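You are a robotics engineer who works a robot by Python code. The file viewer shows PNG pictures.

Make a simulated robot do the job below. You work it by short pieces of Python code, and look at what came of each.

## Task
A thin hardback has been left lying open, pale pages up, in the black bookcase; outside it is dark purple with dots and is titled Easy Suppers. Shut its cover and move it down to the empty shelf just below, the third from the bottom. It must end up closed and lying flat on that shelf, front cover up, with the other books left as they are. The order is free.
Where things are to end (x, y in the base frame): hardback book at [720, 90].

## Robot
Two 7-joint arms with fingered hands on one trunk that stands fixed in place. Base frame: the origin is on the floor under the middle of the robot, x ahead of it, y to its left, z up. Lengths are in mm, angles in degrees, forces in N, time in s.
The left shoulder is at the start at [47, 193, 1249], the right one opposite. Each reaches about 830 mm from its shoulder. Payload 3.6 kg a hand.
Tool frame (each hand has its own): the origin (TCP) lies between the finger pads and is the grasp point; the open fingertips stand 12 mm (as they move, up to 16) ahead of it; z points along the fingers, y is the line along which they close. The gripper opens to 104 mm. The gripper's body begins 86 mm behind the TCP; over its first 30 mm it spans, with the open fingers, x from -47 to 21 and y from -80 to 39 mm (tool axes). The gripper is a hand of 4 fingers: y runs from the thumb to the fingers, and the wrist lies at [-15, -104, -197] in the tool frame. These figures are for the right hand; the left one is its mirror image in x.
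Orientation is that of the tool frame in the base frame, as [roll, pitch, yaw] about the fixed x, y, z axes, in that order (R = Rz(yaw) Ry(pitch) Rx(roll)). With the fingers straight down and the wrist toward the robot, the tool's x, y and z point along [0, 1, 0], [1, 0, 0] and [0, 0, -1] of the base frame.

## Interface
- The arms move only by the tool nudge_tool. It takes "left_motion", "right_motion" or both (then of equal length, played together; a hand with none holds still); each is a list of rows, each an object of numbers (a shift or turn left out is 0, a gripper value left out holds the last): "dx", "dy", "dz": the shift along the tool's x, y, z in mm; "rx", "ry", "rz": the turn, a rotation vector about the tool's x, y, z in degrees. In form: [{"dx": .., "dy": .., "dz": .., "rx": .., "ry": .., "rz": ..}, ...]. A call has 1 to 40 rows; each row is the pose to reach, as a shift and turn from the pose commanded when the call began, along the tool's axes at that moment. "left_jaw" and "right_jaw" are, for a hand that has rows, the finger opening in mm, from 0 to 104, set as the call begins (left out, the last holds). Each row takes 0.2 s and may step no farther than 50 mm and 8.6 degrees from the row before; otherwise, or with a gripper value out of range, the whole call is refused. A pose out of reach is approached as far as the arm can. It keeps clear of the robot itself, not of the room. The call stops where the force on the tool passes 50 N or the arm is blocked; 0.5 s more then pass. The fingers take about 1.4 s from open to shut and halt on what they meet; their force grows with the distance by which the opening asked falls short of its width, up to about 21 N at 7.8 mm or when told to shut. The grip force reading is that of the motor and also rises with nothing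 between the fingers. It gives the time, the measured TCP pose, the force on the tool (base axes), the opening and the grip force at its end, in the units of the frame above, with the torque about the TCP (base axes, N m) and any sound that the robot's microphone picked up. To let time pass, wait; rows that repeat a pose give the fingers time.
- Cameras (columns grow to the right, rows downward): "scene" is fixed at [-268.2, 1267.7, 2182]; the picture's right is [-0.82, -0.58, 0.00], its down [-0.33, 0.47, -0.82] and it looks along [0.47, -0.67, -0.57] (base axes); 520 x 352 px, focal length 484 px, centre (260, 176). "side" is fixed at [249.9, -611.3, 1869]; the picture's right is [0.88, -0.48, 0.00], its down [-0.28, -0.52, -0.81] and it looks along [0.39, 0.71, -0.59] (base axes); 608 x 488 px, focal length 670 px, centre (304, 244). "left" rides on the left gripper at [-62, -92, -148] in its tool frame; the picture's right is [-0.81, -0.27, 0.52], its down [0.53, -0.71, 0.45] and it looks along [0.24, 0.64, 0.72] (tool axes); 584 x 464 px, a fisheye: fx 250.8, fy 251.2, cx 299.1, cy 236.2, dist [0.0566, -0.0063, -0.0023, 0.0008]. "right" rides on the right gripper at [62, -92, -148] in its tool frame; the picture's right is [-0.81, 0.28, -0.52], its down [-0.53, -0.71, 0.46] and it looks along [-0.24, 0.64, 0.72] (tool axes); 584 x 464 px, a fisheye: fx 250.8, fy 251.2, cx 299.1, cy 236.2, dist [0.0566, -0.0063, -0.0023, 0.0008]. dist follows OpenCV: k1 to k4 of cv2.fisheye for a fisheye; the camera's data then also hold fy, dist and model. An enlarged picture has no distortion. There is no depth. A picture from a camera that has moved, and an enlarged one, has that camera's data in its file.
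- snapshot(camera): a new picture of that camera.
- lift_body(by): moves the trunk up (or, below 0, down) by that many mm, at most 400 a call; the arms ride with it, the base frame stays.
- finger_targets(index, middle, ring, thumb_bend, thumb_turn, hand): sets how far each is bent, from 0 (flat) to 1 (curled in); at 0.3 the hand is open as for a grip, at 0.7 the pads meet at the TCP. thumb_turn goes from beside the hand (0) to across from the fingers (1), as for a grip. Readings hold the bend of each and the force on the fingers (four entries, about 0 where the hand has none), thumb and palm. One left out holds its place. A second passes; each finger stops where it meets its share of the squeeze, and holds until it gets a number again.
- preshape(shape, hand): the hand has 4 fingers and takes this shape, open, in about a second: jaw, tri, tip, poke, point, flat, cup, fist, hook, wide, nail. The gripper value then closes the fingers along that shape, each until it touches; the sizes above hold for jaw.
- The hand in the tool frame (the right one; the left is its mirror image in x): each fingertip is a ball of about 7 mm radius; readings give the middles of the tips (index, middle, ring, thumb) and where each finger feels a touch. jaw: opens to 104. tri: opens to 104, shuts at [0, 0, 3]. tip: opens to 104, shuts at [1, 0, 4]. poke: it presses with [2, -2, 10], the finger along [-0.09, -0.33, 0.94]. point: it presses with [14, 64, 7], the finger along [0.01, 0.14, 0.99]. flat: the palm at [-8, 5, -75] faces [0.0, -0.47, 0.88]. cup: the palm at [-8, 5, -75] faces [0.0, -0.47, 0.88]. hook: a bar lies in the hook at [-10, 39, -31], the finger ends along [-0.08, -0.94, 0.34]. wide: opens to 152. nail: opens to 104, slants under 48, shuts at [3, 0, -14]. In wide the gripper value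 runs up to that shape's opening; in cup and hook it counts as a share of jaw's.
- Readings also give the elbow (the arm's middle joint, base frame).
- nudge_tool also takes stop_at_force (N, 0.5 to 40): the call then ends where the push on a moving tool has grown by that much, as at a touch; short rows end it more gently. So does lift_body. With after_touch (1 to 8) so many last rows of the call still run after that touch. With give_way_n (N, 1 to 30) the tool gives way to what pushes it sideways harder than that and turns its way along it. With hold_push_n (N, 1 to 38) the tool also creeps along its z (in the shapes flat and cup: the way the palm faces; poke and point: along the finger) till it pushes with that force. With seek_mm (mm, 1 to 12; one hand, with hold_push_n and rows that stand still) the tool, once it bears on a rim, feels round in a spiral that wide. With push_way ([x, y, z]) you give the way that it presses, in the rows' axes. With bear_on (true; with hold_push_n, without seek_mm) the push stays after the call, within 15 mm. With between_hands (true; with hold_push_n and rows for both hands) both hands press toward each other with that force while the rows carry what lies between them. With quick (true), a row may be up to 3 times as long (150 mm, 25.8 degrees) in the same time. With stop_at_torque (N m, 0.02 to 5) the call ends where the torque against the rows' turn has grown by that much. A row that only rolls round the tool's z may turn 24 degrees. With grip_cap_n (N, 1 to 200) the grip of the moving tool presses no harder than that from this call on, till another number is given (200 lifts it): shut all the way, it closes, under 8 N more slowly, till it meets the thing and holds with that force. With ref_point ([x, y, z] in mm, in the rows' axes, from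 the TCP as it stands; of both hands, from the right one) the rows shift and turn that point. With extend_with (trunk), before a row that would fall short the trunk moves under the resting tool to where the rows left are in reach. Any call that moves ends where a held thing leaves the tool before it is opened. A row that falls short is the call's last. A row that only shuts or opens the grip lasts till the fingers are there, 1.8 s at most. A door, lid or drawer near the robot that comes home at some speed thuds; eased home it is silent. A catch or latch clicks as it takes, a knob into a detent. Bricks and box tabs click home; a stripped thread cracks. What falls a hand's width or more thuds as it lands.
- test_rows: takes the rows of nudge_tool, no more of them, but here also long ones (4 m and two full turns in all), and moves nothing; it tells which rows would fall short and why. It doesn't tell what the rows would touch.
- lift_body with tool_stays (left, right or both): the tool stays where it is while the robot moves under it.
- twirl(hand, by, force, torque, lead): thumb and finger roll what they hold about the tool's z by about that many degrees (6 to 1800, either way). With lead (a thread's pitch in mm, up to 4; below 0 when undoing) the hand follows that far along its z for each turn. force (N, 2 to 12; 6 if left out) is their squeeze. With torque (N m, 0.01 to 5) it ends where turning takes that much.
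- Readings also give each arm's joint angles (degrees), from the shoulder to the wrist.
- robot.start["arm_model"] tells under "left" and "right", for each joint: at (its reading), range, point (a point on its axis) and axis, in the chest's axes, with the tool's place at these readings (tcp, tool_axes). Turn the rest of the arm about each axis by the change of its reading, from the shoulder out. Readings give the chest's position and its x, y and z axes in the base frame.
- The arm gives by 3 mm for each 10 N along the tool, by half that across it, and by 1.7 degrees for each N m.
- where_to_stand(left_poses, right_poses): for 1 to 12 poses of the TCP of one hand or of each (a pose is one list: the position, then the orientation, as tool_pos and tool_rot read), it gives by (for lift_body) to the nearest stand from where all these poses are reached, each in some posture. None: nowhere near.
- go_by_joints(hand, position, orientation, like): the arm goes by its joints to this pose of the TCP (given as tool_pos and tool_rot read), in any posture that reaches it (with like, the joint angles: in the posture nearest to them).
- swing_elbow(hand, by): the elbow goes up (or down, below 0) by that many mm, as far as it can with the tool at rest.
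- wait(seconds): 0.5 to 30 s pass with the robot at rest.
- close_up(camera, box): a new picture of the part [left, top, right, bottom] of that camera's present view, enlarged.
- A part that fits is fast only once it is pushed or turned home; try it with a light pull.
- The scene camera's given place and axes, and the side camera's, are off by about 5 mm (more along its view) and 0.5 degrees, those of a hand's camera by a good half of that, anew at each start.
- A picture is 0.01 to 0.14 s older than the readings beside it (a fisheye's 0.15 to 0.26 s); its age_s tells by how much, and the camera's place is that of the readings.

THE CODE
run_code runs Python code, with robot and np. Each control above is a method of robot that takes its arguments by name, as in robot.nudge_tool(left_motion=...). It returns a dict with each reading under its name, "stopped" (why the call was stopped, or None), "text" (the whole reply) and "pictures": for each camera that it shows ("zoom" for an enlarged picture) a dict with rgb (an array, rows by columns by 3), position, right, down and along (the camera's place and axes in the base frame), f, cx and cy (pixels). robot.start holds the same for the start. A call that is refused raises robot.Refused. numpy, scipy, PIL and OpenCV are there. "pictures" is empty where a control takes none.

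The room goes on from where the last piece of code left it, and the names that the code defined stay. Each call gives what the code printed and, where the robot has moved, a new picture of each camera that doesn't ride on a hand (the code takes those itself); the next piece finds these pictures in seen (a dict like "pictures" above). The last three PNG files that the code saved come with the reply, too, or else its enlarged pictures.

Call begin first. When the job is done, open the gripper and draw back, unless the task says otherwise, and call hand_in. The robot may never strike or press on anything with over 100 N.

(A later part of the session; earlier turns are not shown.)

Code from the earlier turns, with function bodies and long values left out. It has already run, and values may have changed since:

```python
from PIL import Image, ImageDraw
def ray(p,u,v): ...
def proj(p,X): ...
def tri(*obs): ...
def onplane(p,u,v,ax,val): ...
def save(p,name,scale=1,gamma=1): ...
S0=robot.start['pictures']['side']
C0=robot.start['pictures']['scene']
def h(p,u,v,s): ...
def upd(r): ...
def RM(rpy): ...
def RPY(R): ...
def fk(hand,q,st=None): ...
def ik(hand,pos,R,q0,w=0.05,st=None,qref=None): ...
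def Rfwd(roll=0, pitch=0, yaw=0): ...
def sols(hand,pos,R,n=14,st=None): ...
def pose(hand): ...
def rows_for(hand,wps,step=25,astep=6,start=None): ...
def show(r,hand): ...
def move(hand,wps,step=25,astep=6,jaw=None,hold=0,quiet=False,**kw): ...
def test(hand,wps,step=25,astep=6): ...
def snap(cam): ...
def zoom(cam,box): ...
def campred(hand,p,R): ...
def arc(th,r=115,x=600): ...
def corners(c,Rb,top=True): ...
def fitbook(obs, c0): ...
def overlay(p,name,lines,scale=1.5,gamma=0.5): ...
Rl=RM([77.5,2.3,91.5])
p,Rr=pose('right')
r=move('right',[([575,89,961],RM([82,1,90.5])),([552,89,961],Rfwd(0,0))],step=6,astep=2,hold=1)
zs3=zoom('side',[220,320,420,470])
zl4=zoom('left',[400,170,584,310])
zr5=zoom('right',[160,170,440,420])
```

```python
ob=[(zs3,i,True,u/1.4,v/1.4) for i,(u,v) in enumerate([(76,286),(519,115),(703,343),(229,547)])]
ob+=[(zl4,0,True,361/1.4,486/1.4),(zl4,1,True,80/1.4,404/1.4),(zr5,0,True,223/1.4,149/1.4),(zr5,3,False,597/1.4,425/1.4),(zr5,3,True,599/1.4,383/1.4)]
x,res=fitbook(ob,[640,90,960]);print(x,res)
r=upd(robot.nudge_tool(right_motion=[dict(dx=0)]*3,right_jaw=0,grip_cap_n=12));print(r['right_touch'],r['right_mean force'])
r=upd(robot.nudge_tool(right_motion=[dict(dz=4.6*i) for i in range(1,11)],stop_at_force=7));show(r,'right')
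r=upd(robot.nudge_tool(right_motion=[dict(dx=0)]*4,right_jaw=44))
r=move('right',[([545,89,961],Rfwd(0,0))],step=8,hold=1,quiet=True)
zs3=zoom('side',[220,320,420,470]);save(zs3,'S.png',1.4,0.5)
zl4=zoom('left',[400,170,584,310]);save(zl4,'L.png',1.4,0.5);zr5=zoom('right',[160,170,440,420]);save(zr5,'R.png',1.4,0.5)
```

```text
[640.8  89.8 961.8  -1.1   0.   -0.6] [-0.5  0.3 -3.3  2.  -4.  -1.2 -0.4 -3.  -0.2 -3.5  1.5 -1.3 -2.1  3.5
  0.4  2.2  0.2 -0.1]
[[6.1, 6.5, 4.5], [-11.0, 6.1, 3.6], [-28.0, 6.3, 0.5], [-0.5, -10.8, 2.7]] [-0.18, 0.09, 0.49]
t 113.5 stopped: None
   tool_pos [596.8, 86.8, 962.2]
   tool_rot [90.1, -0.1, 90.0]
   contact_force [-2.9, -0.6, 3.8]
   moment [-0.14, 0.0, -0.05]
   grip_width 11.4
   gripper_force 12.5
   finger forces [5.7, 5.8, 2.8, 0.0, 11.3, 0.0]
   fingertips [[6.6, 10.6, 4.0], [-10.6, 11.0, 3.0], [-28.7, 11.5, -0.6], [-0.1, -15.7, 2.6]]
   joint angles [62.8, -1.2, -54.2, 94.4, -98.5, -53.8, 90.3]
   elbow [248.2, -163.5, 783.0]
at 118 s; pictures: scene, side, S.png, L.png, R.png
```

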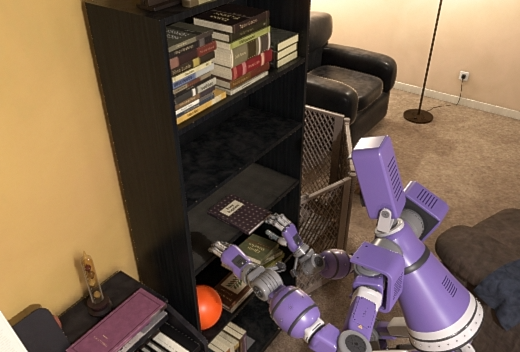

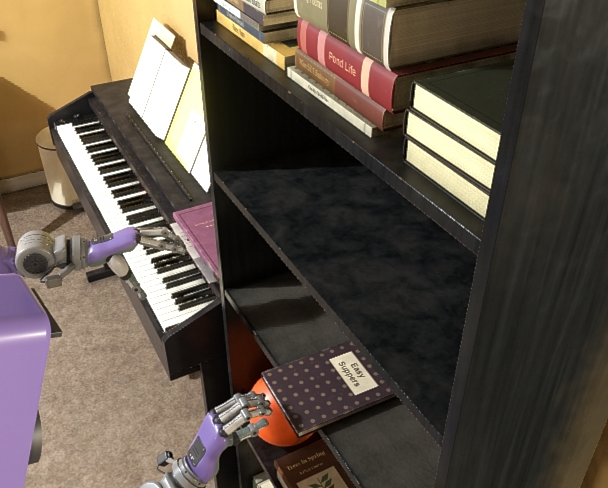

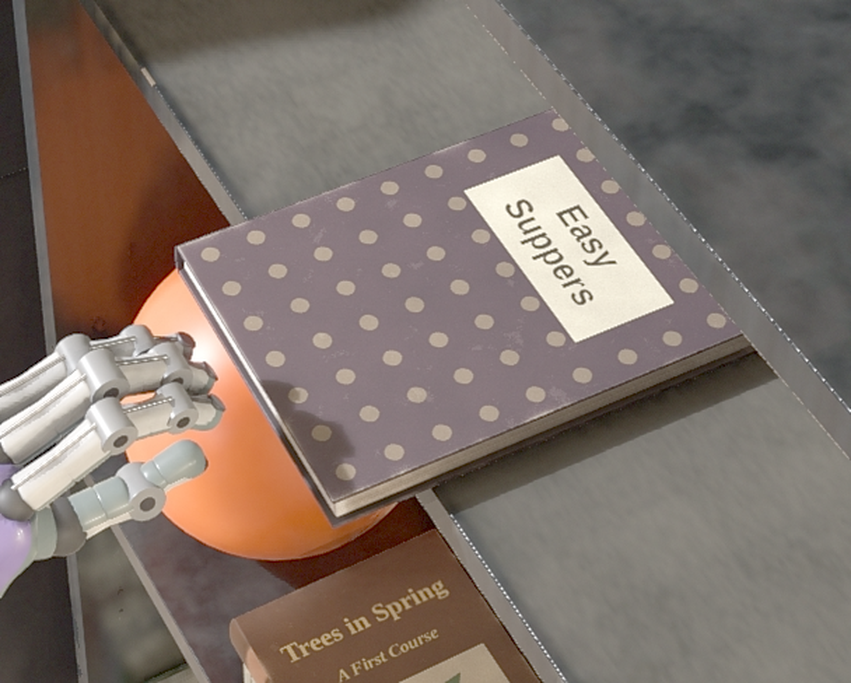

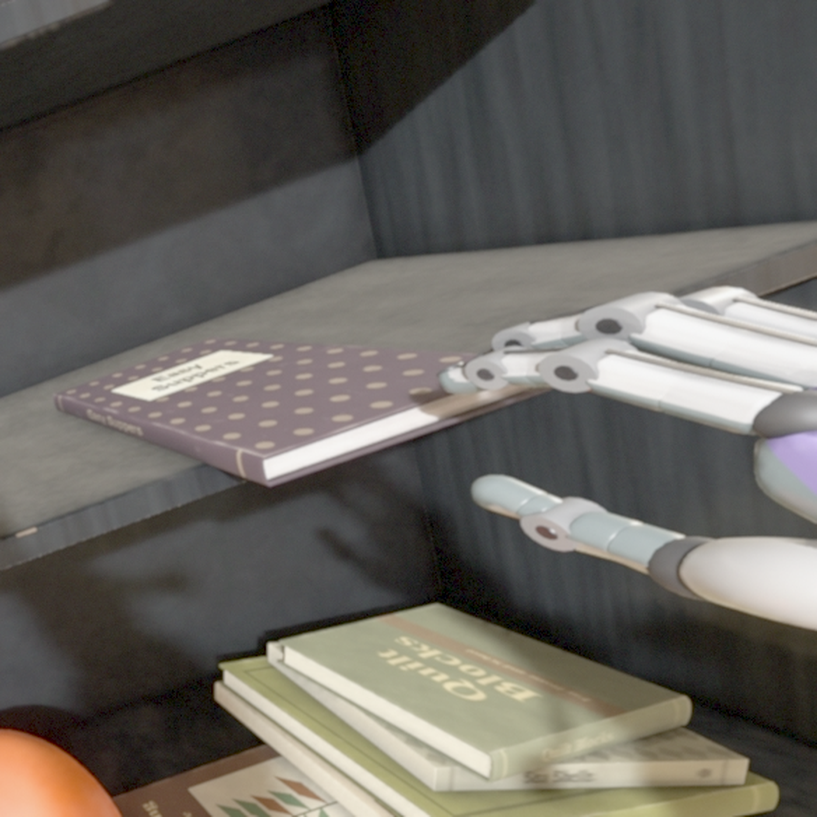

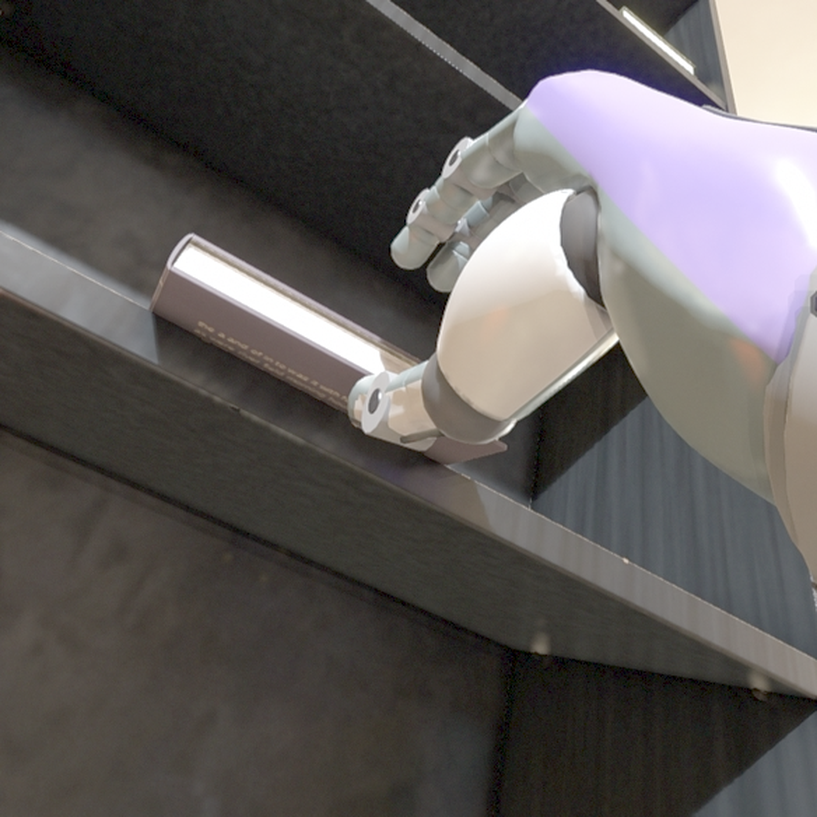

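```python
Rp=Rfwd(0,10)
r=move('right',[([548,91,935],Rp)],step=8,astep=3,hold=2,quiet=True)
p,Rr=pose('right');print(p,[p+Rr@np.array(t) for t in r['right_fingertips']])
r=move('right',[([585,91,935],Rp)],step=4,stop_at_force=6)
p,Rr=pose('right');print([p+Rr@np.array(t) for t in r['right_fingertips']],r.get('right_touch'))
save(zoom('left',[400,170,584,310]),'L.png',1.4,0.5);save(zoom('side',[220,320,420,470]),'S.png',1.4,0.5)
```

```text
[546.4  90.8 935.9] [array([555. ,  97.2, 963.5]), array([555.3,  79.5, 963.7]), array([551.5,  63.6, 965.2]), array([544.1,  90.7, 904.8])]
t 121.8 stopped: None
   tool_pos [584.5, 91.0, 933.1]
   tool_rot [99.9, 0.2, 90.2]
   contact_force [-1.0, 0.5, -0.1]
   moment [0.01, -0.04, 0.02]
   grip_width 43.6
   gripper_force 0.0
   finger forces [1.2, 0.6, 0.0, 0.0, 0.1, 0.0]
   fingertips [[6.4, 28.7, 3.6], [-11.3, 28.9, 4.0], [-27.3, 29.7, 0.1], [0.0, -31.0, 3.1]]
   joint angles [58.9, -1.9, -54.4, 100.0, -87.2, -54.1, 78.1]
   elbow [227.8, -158.9, 769.6]
[array([593. ,  97.5, 960.7]), array([593.4,  79.8, 960.9]), array([589.8,  63.8, 962.4]), array([582.2,  90.9, 902. ])] [[9.2, 30.0, 10.9], [-15.0, 28.3, 11.9], None, None]
at 122 s; pictures: scene, side, L.png, S.png
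```

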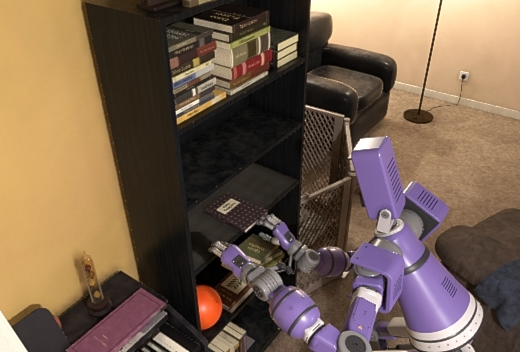

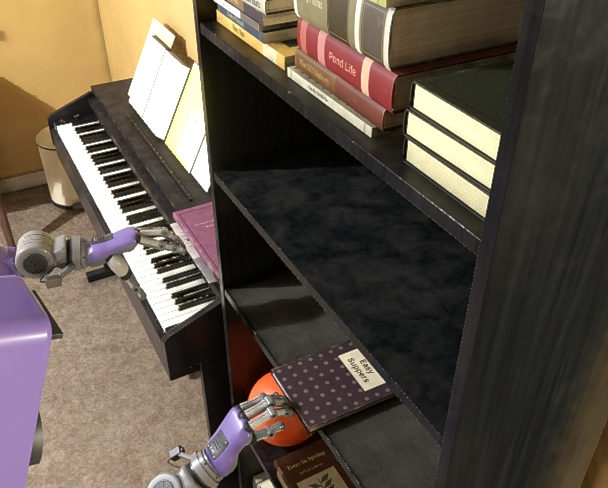

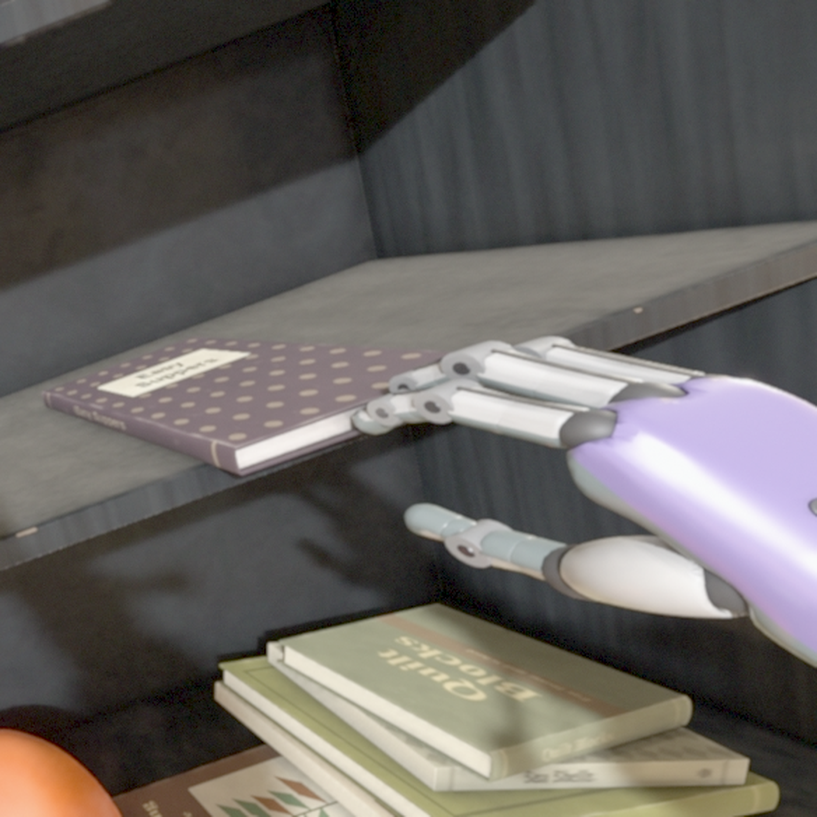

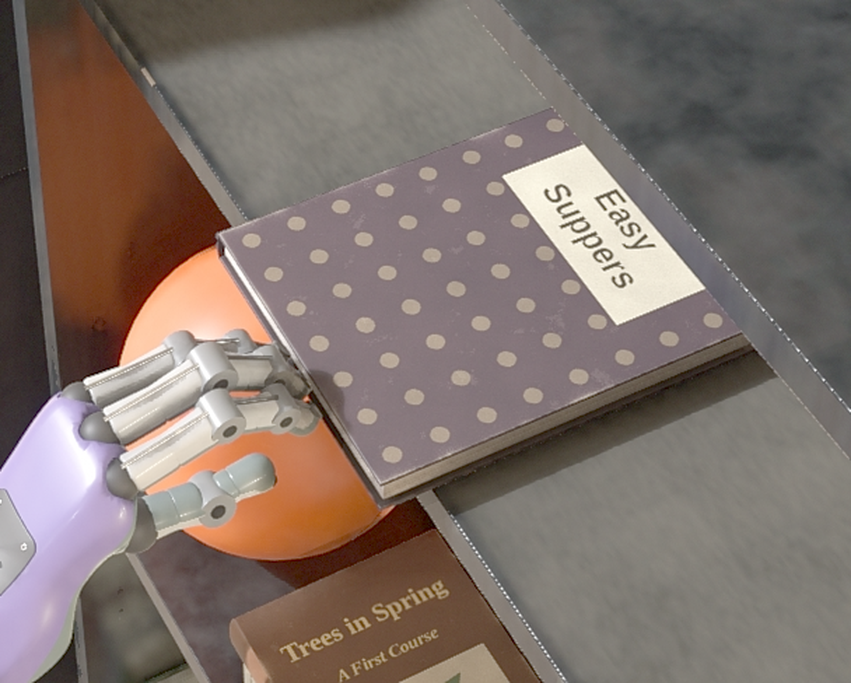

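```python
r=move('right',[([602,91,934.5],Rp)],step=3,stop_at_force=6)
r=move('right',[([560,91,935],Rp),([470,40,985],Rfwd(0,20))],step=15,astep=3,jaw=None,hold=1,quiet=True)
r=upd(robot.nudge_tool(right_motion=[dict(dx=0)]*4,right_jaw=104,grip_cap_n=200));show(r,'right')
zs3=zoom('side',[220,320,420,470]);save(zs3,'S.png',1.4,0.5)
zl4=zoom('left',[400,170,584,310]);save(zl4,'L.png',1.4,0.5)
zc=zoom('scene',[180,160,300,250]);save(zc,'C.png',1.6,0.5)
```

```text
t 123.4 stopped: None
   tool_pos [601.9, 91.4, 935.2]
   tool_rot [100.1, -0.2, 90.1]
   contact_force [-1.1, -0.1, -0.3]
   moment [-0.01, 0.0, 0.01]
   grip_width 41.9
   gripper_force 0.0
   finger forces [0.5, 0.0, 0.0, 0.0, 0.0, 0.0]
   fingertips [[7.5, 29.7, 5.7], [-11.3, 28.9, 4.0], [-27.3, 29.7, 0.1], [0.0, -31.0, 3.1]]
   joint angles [63.5, -0.9, -56.0, 97.0, -83.9, -56.6, 80.1]
   elbow [256.5, -163.5, 780.3]
t 128.1 stopped: None
   tool_pos [472.5, 40.1, 985.9]
   tool_rot [109.7, 0.1, 90.0]
   contact_force [0.1, -0.1, 0.7]
   moment [-0.01, 0.01, 0.01]
   grip_width 102.9
   gripper_force 0.1
   finger forces [0.1, 0.1, 0.0, 0.0, 0.1, 0.0]
   fingertips [[6.5, 57.0, 3.5], [-11.1, 59.1, 4.2], [-28.3, 60.0, -0.1], [0.1, -59.4, 2.5]]
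   joint angles [50.4, 0.9, -59.4, 134.5, -69.0, -66.9, 42.6]
   elbow [183.0, -171.2, 750.5]
at 128 s; pictures: scene, side, S.png, L.png, C.png
```

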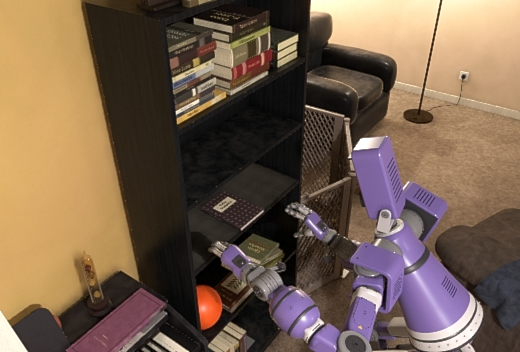

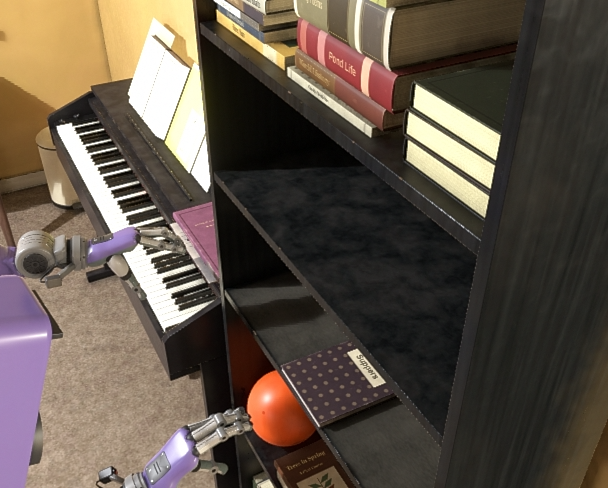

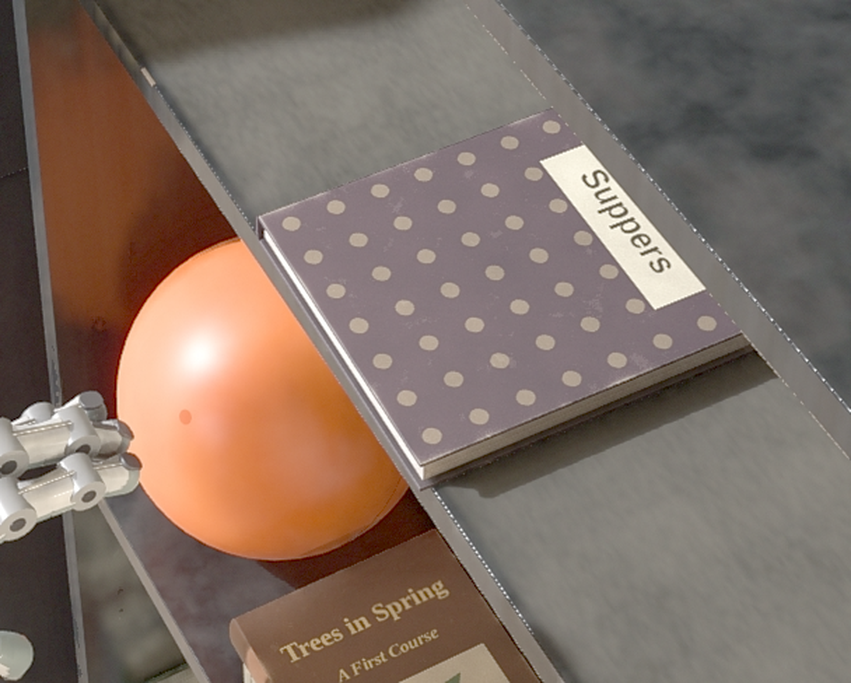

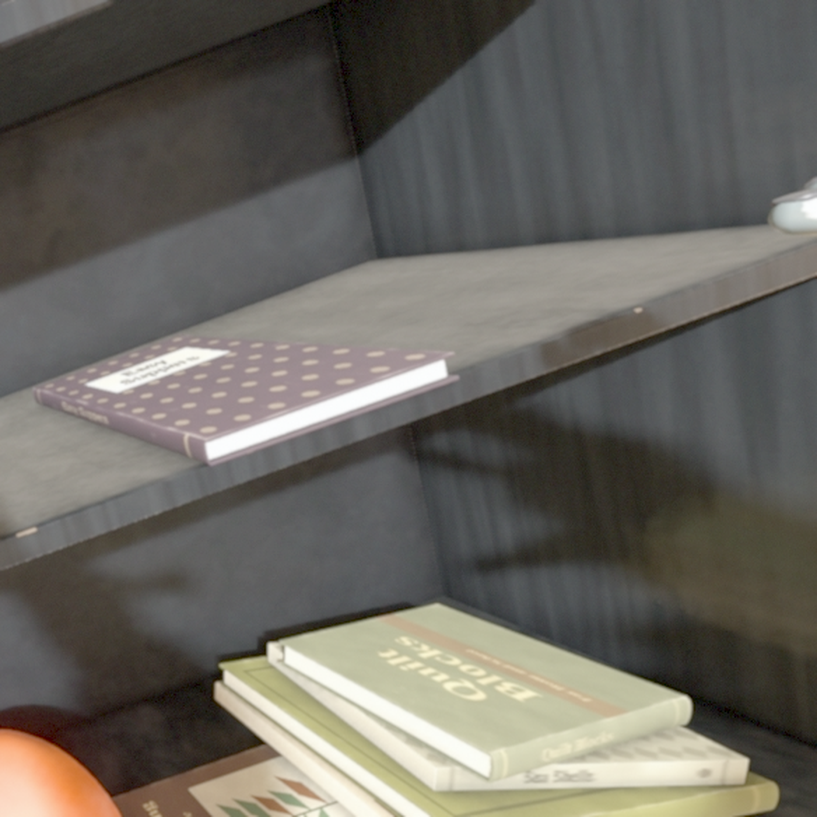

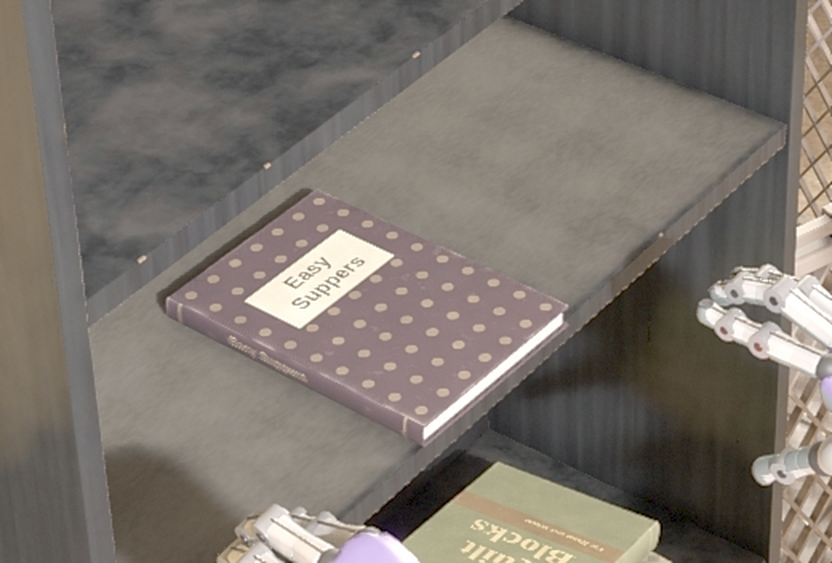

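```python
ob=[(zs3,0,True,258/1.4,216/1.4),(zs3,3,True,419/1.4,465/1.4),(zl4,0,True,206/1.4,440/1.4),(zl4,1,True,35/1.4,389/1.4),(zl4,3,True,454/1.4,353/1.4),(zl4,3,False,458/1.4,379/1.4)]
x,res=fitbook(ob,[720,90,960]);print(x,res)
r=upd(robot.wait(seconds=2))
c1=snap('scene');s1=snap('side')
Image.fromarray(np.hstack([C0['rgb'][:,120:340],c1['rgb'][:,120:340]])).resize((1100,880),Image.LANCZOS).save('cmp.png')
Image.fromarray(np.hstack([S0['rgb'][:,190:540],s1['rgb'][:,190:540]])).resize((1120,780),Image.LANCZOS).save('cmp2.png')
```

```text
[724.8  88.  958.8  -0.    0.1  -1.1] [-0.3  1.5  0.3 -0.2 -0.9 -0.4 -0.6  0.  -0.3 -0.6  0.8  0.7]
at 130 s; pictures: scene, side, cmp.png, cmp2.png
```

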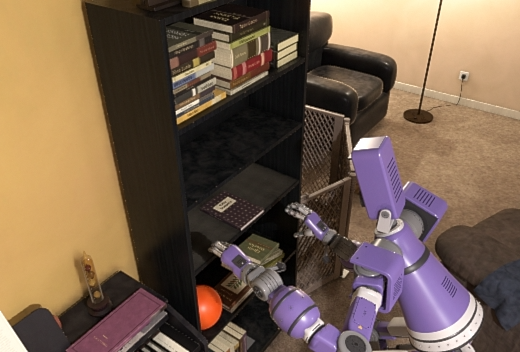

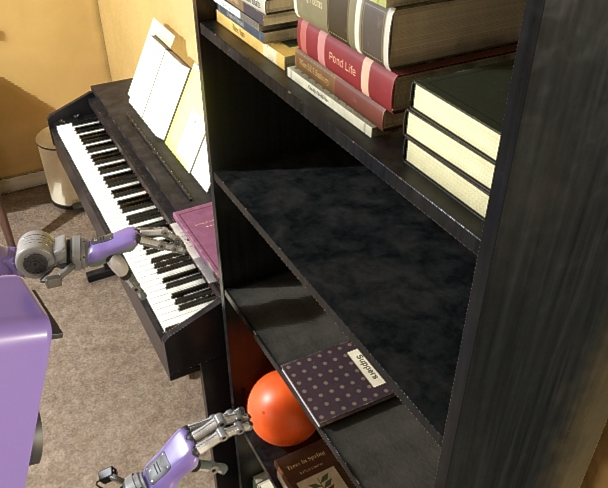

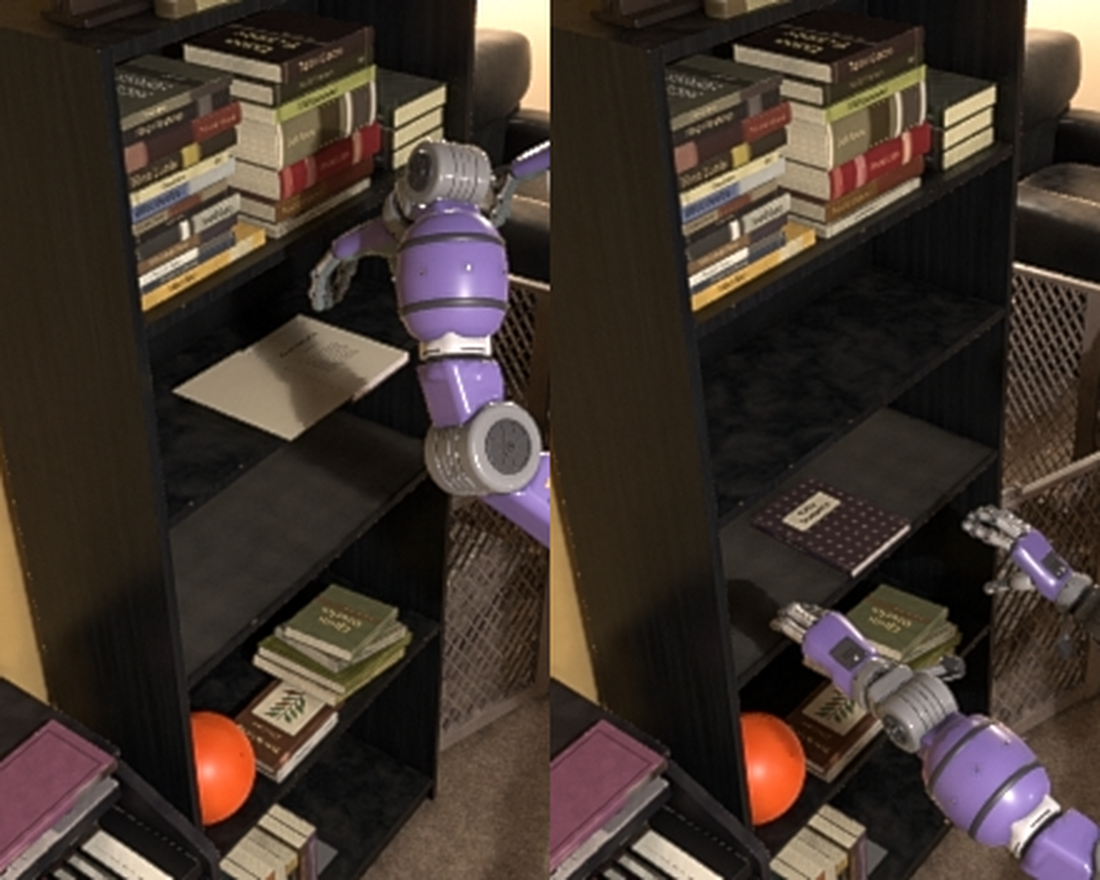

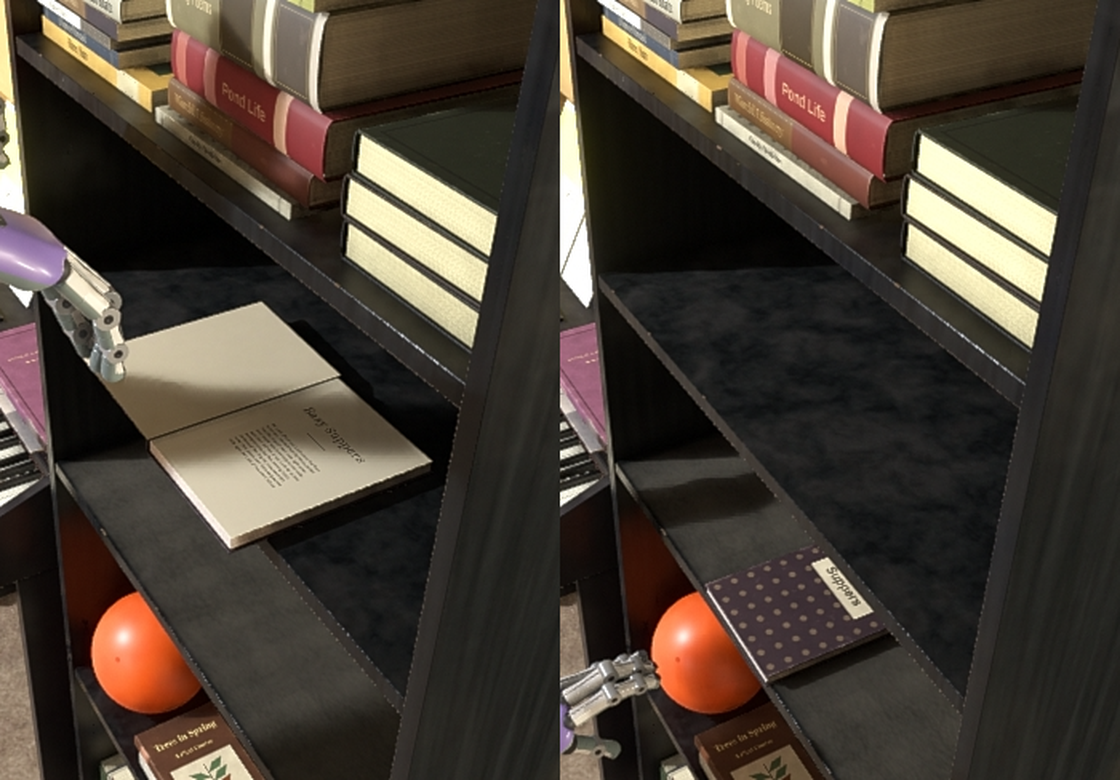

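Request:
hand_in()

```text
Handed in.
```

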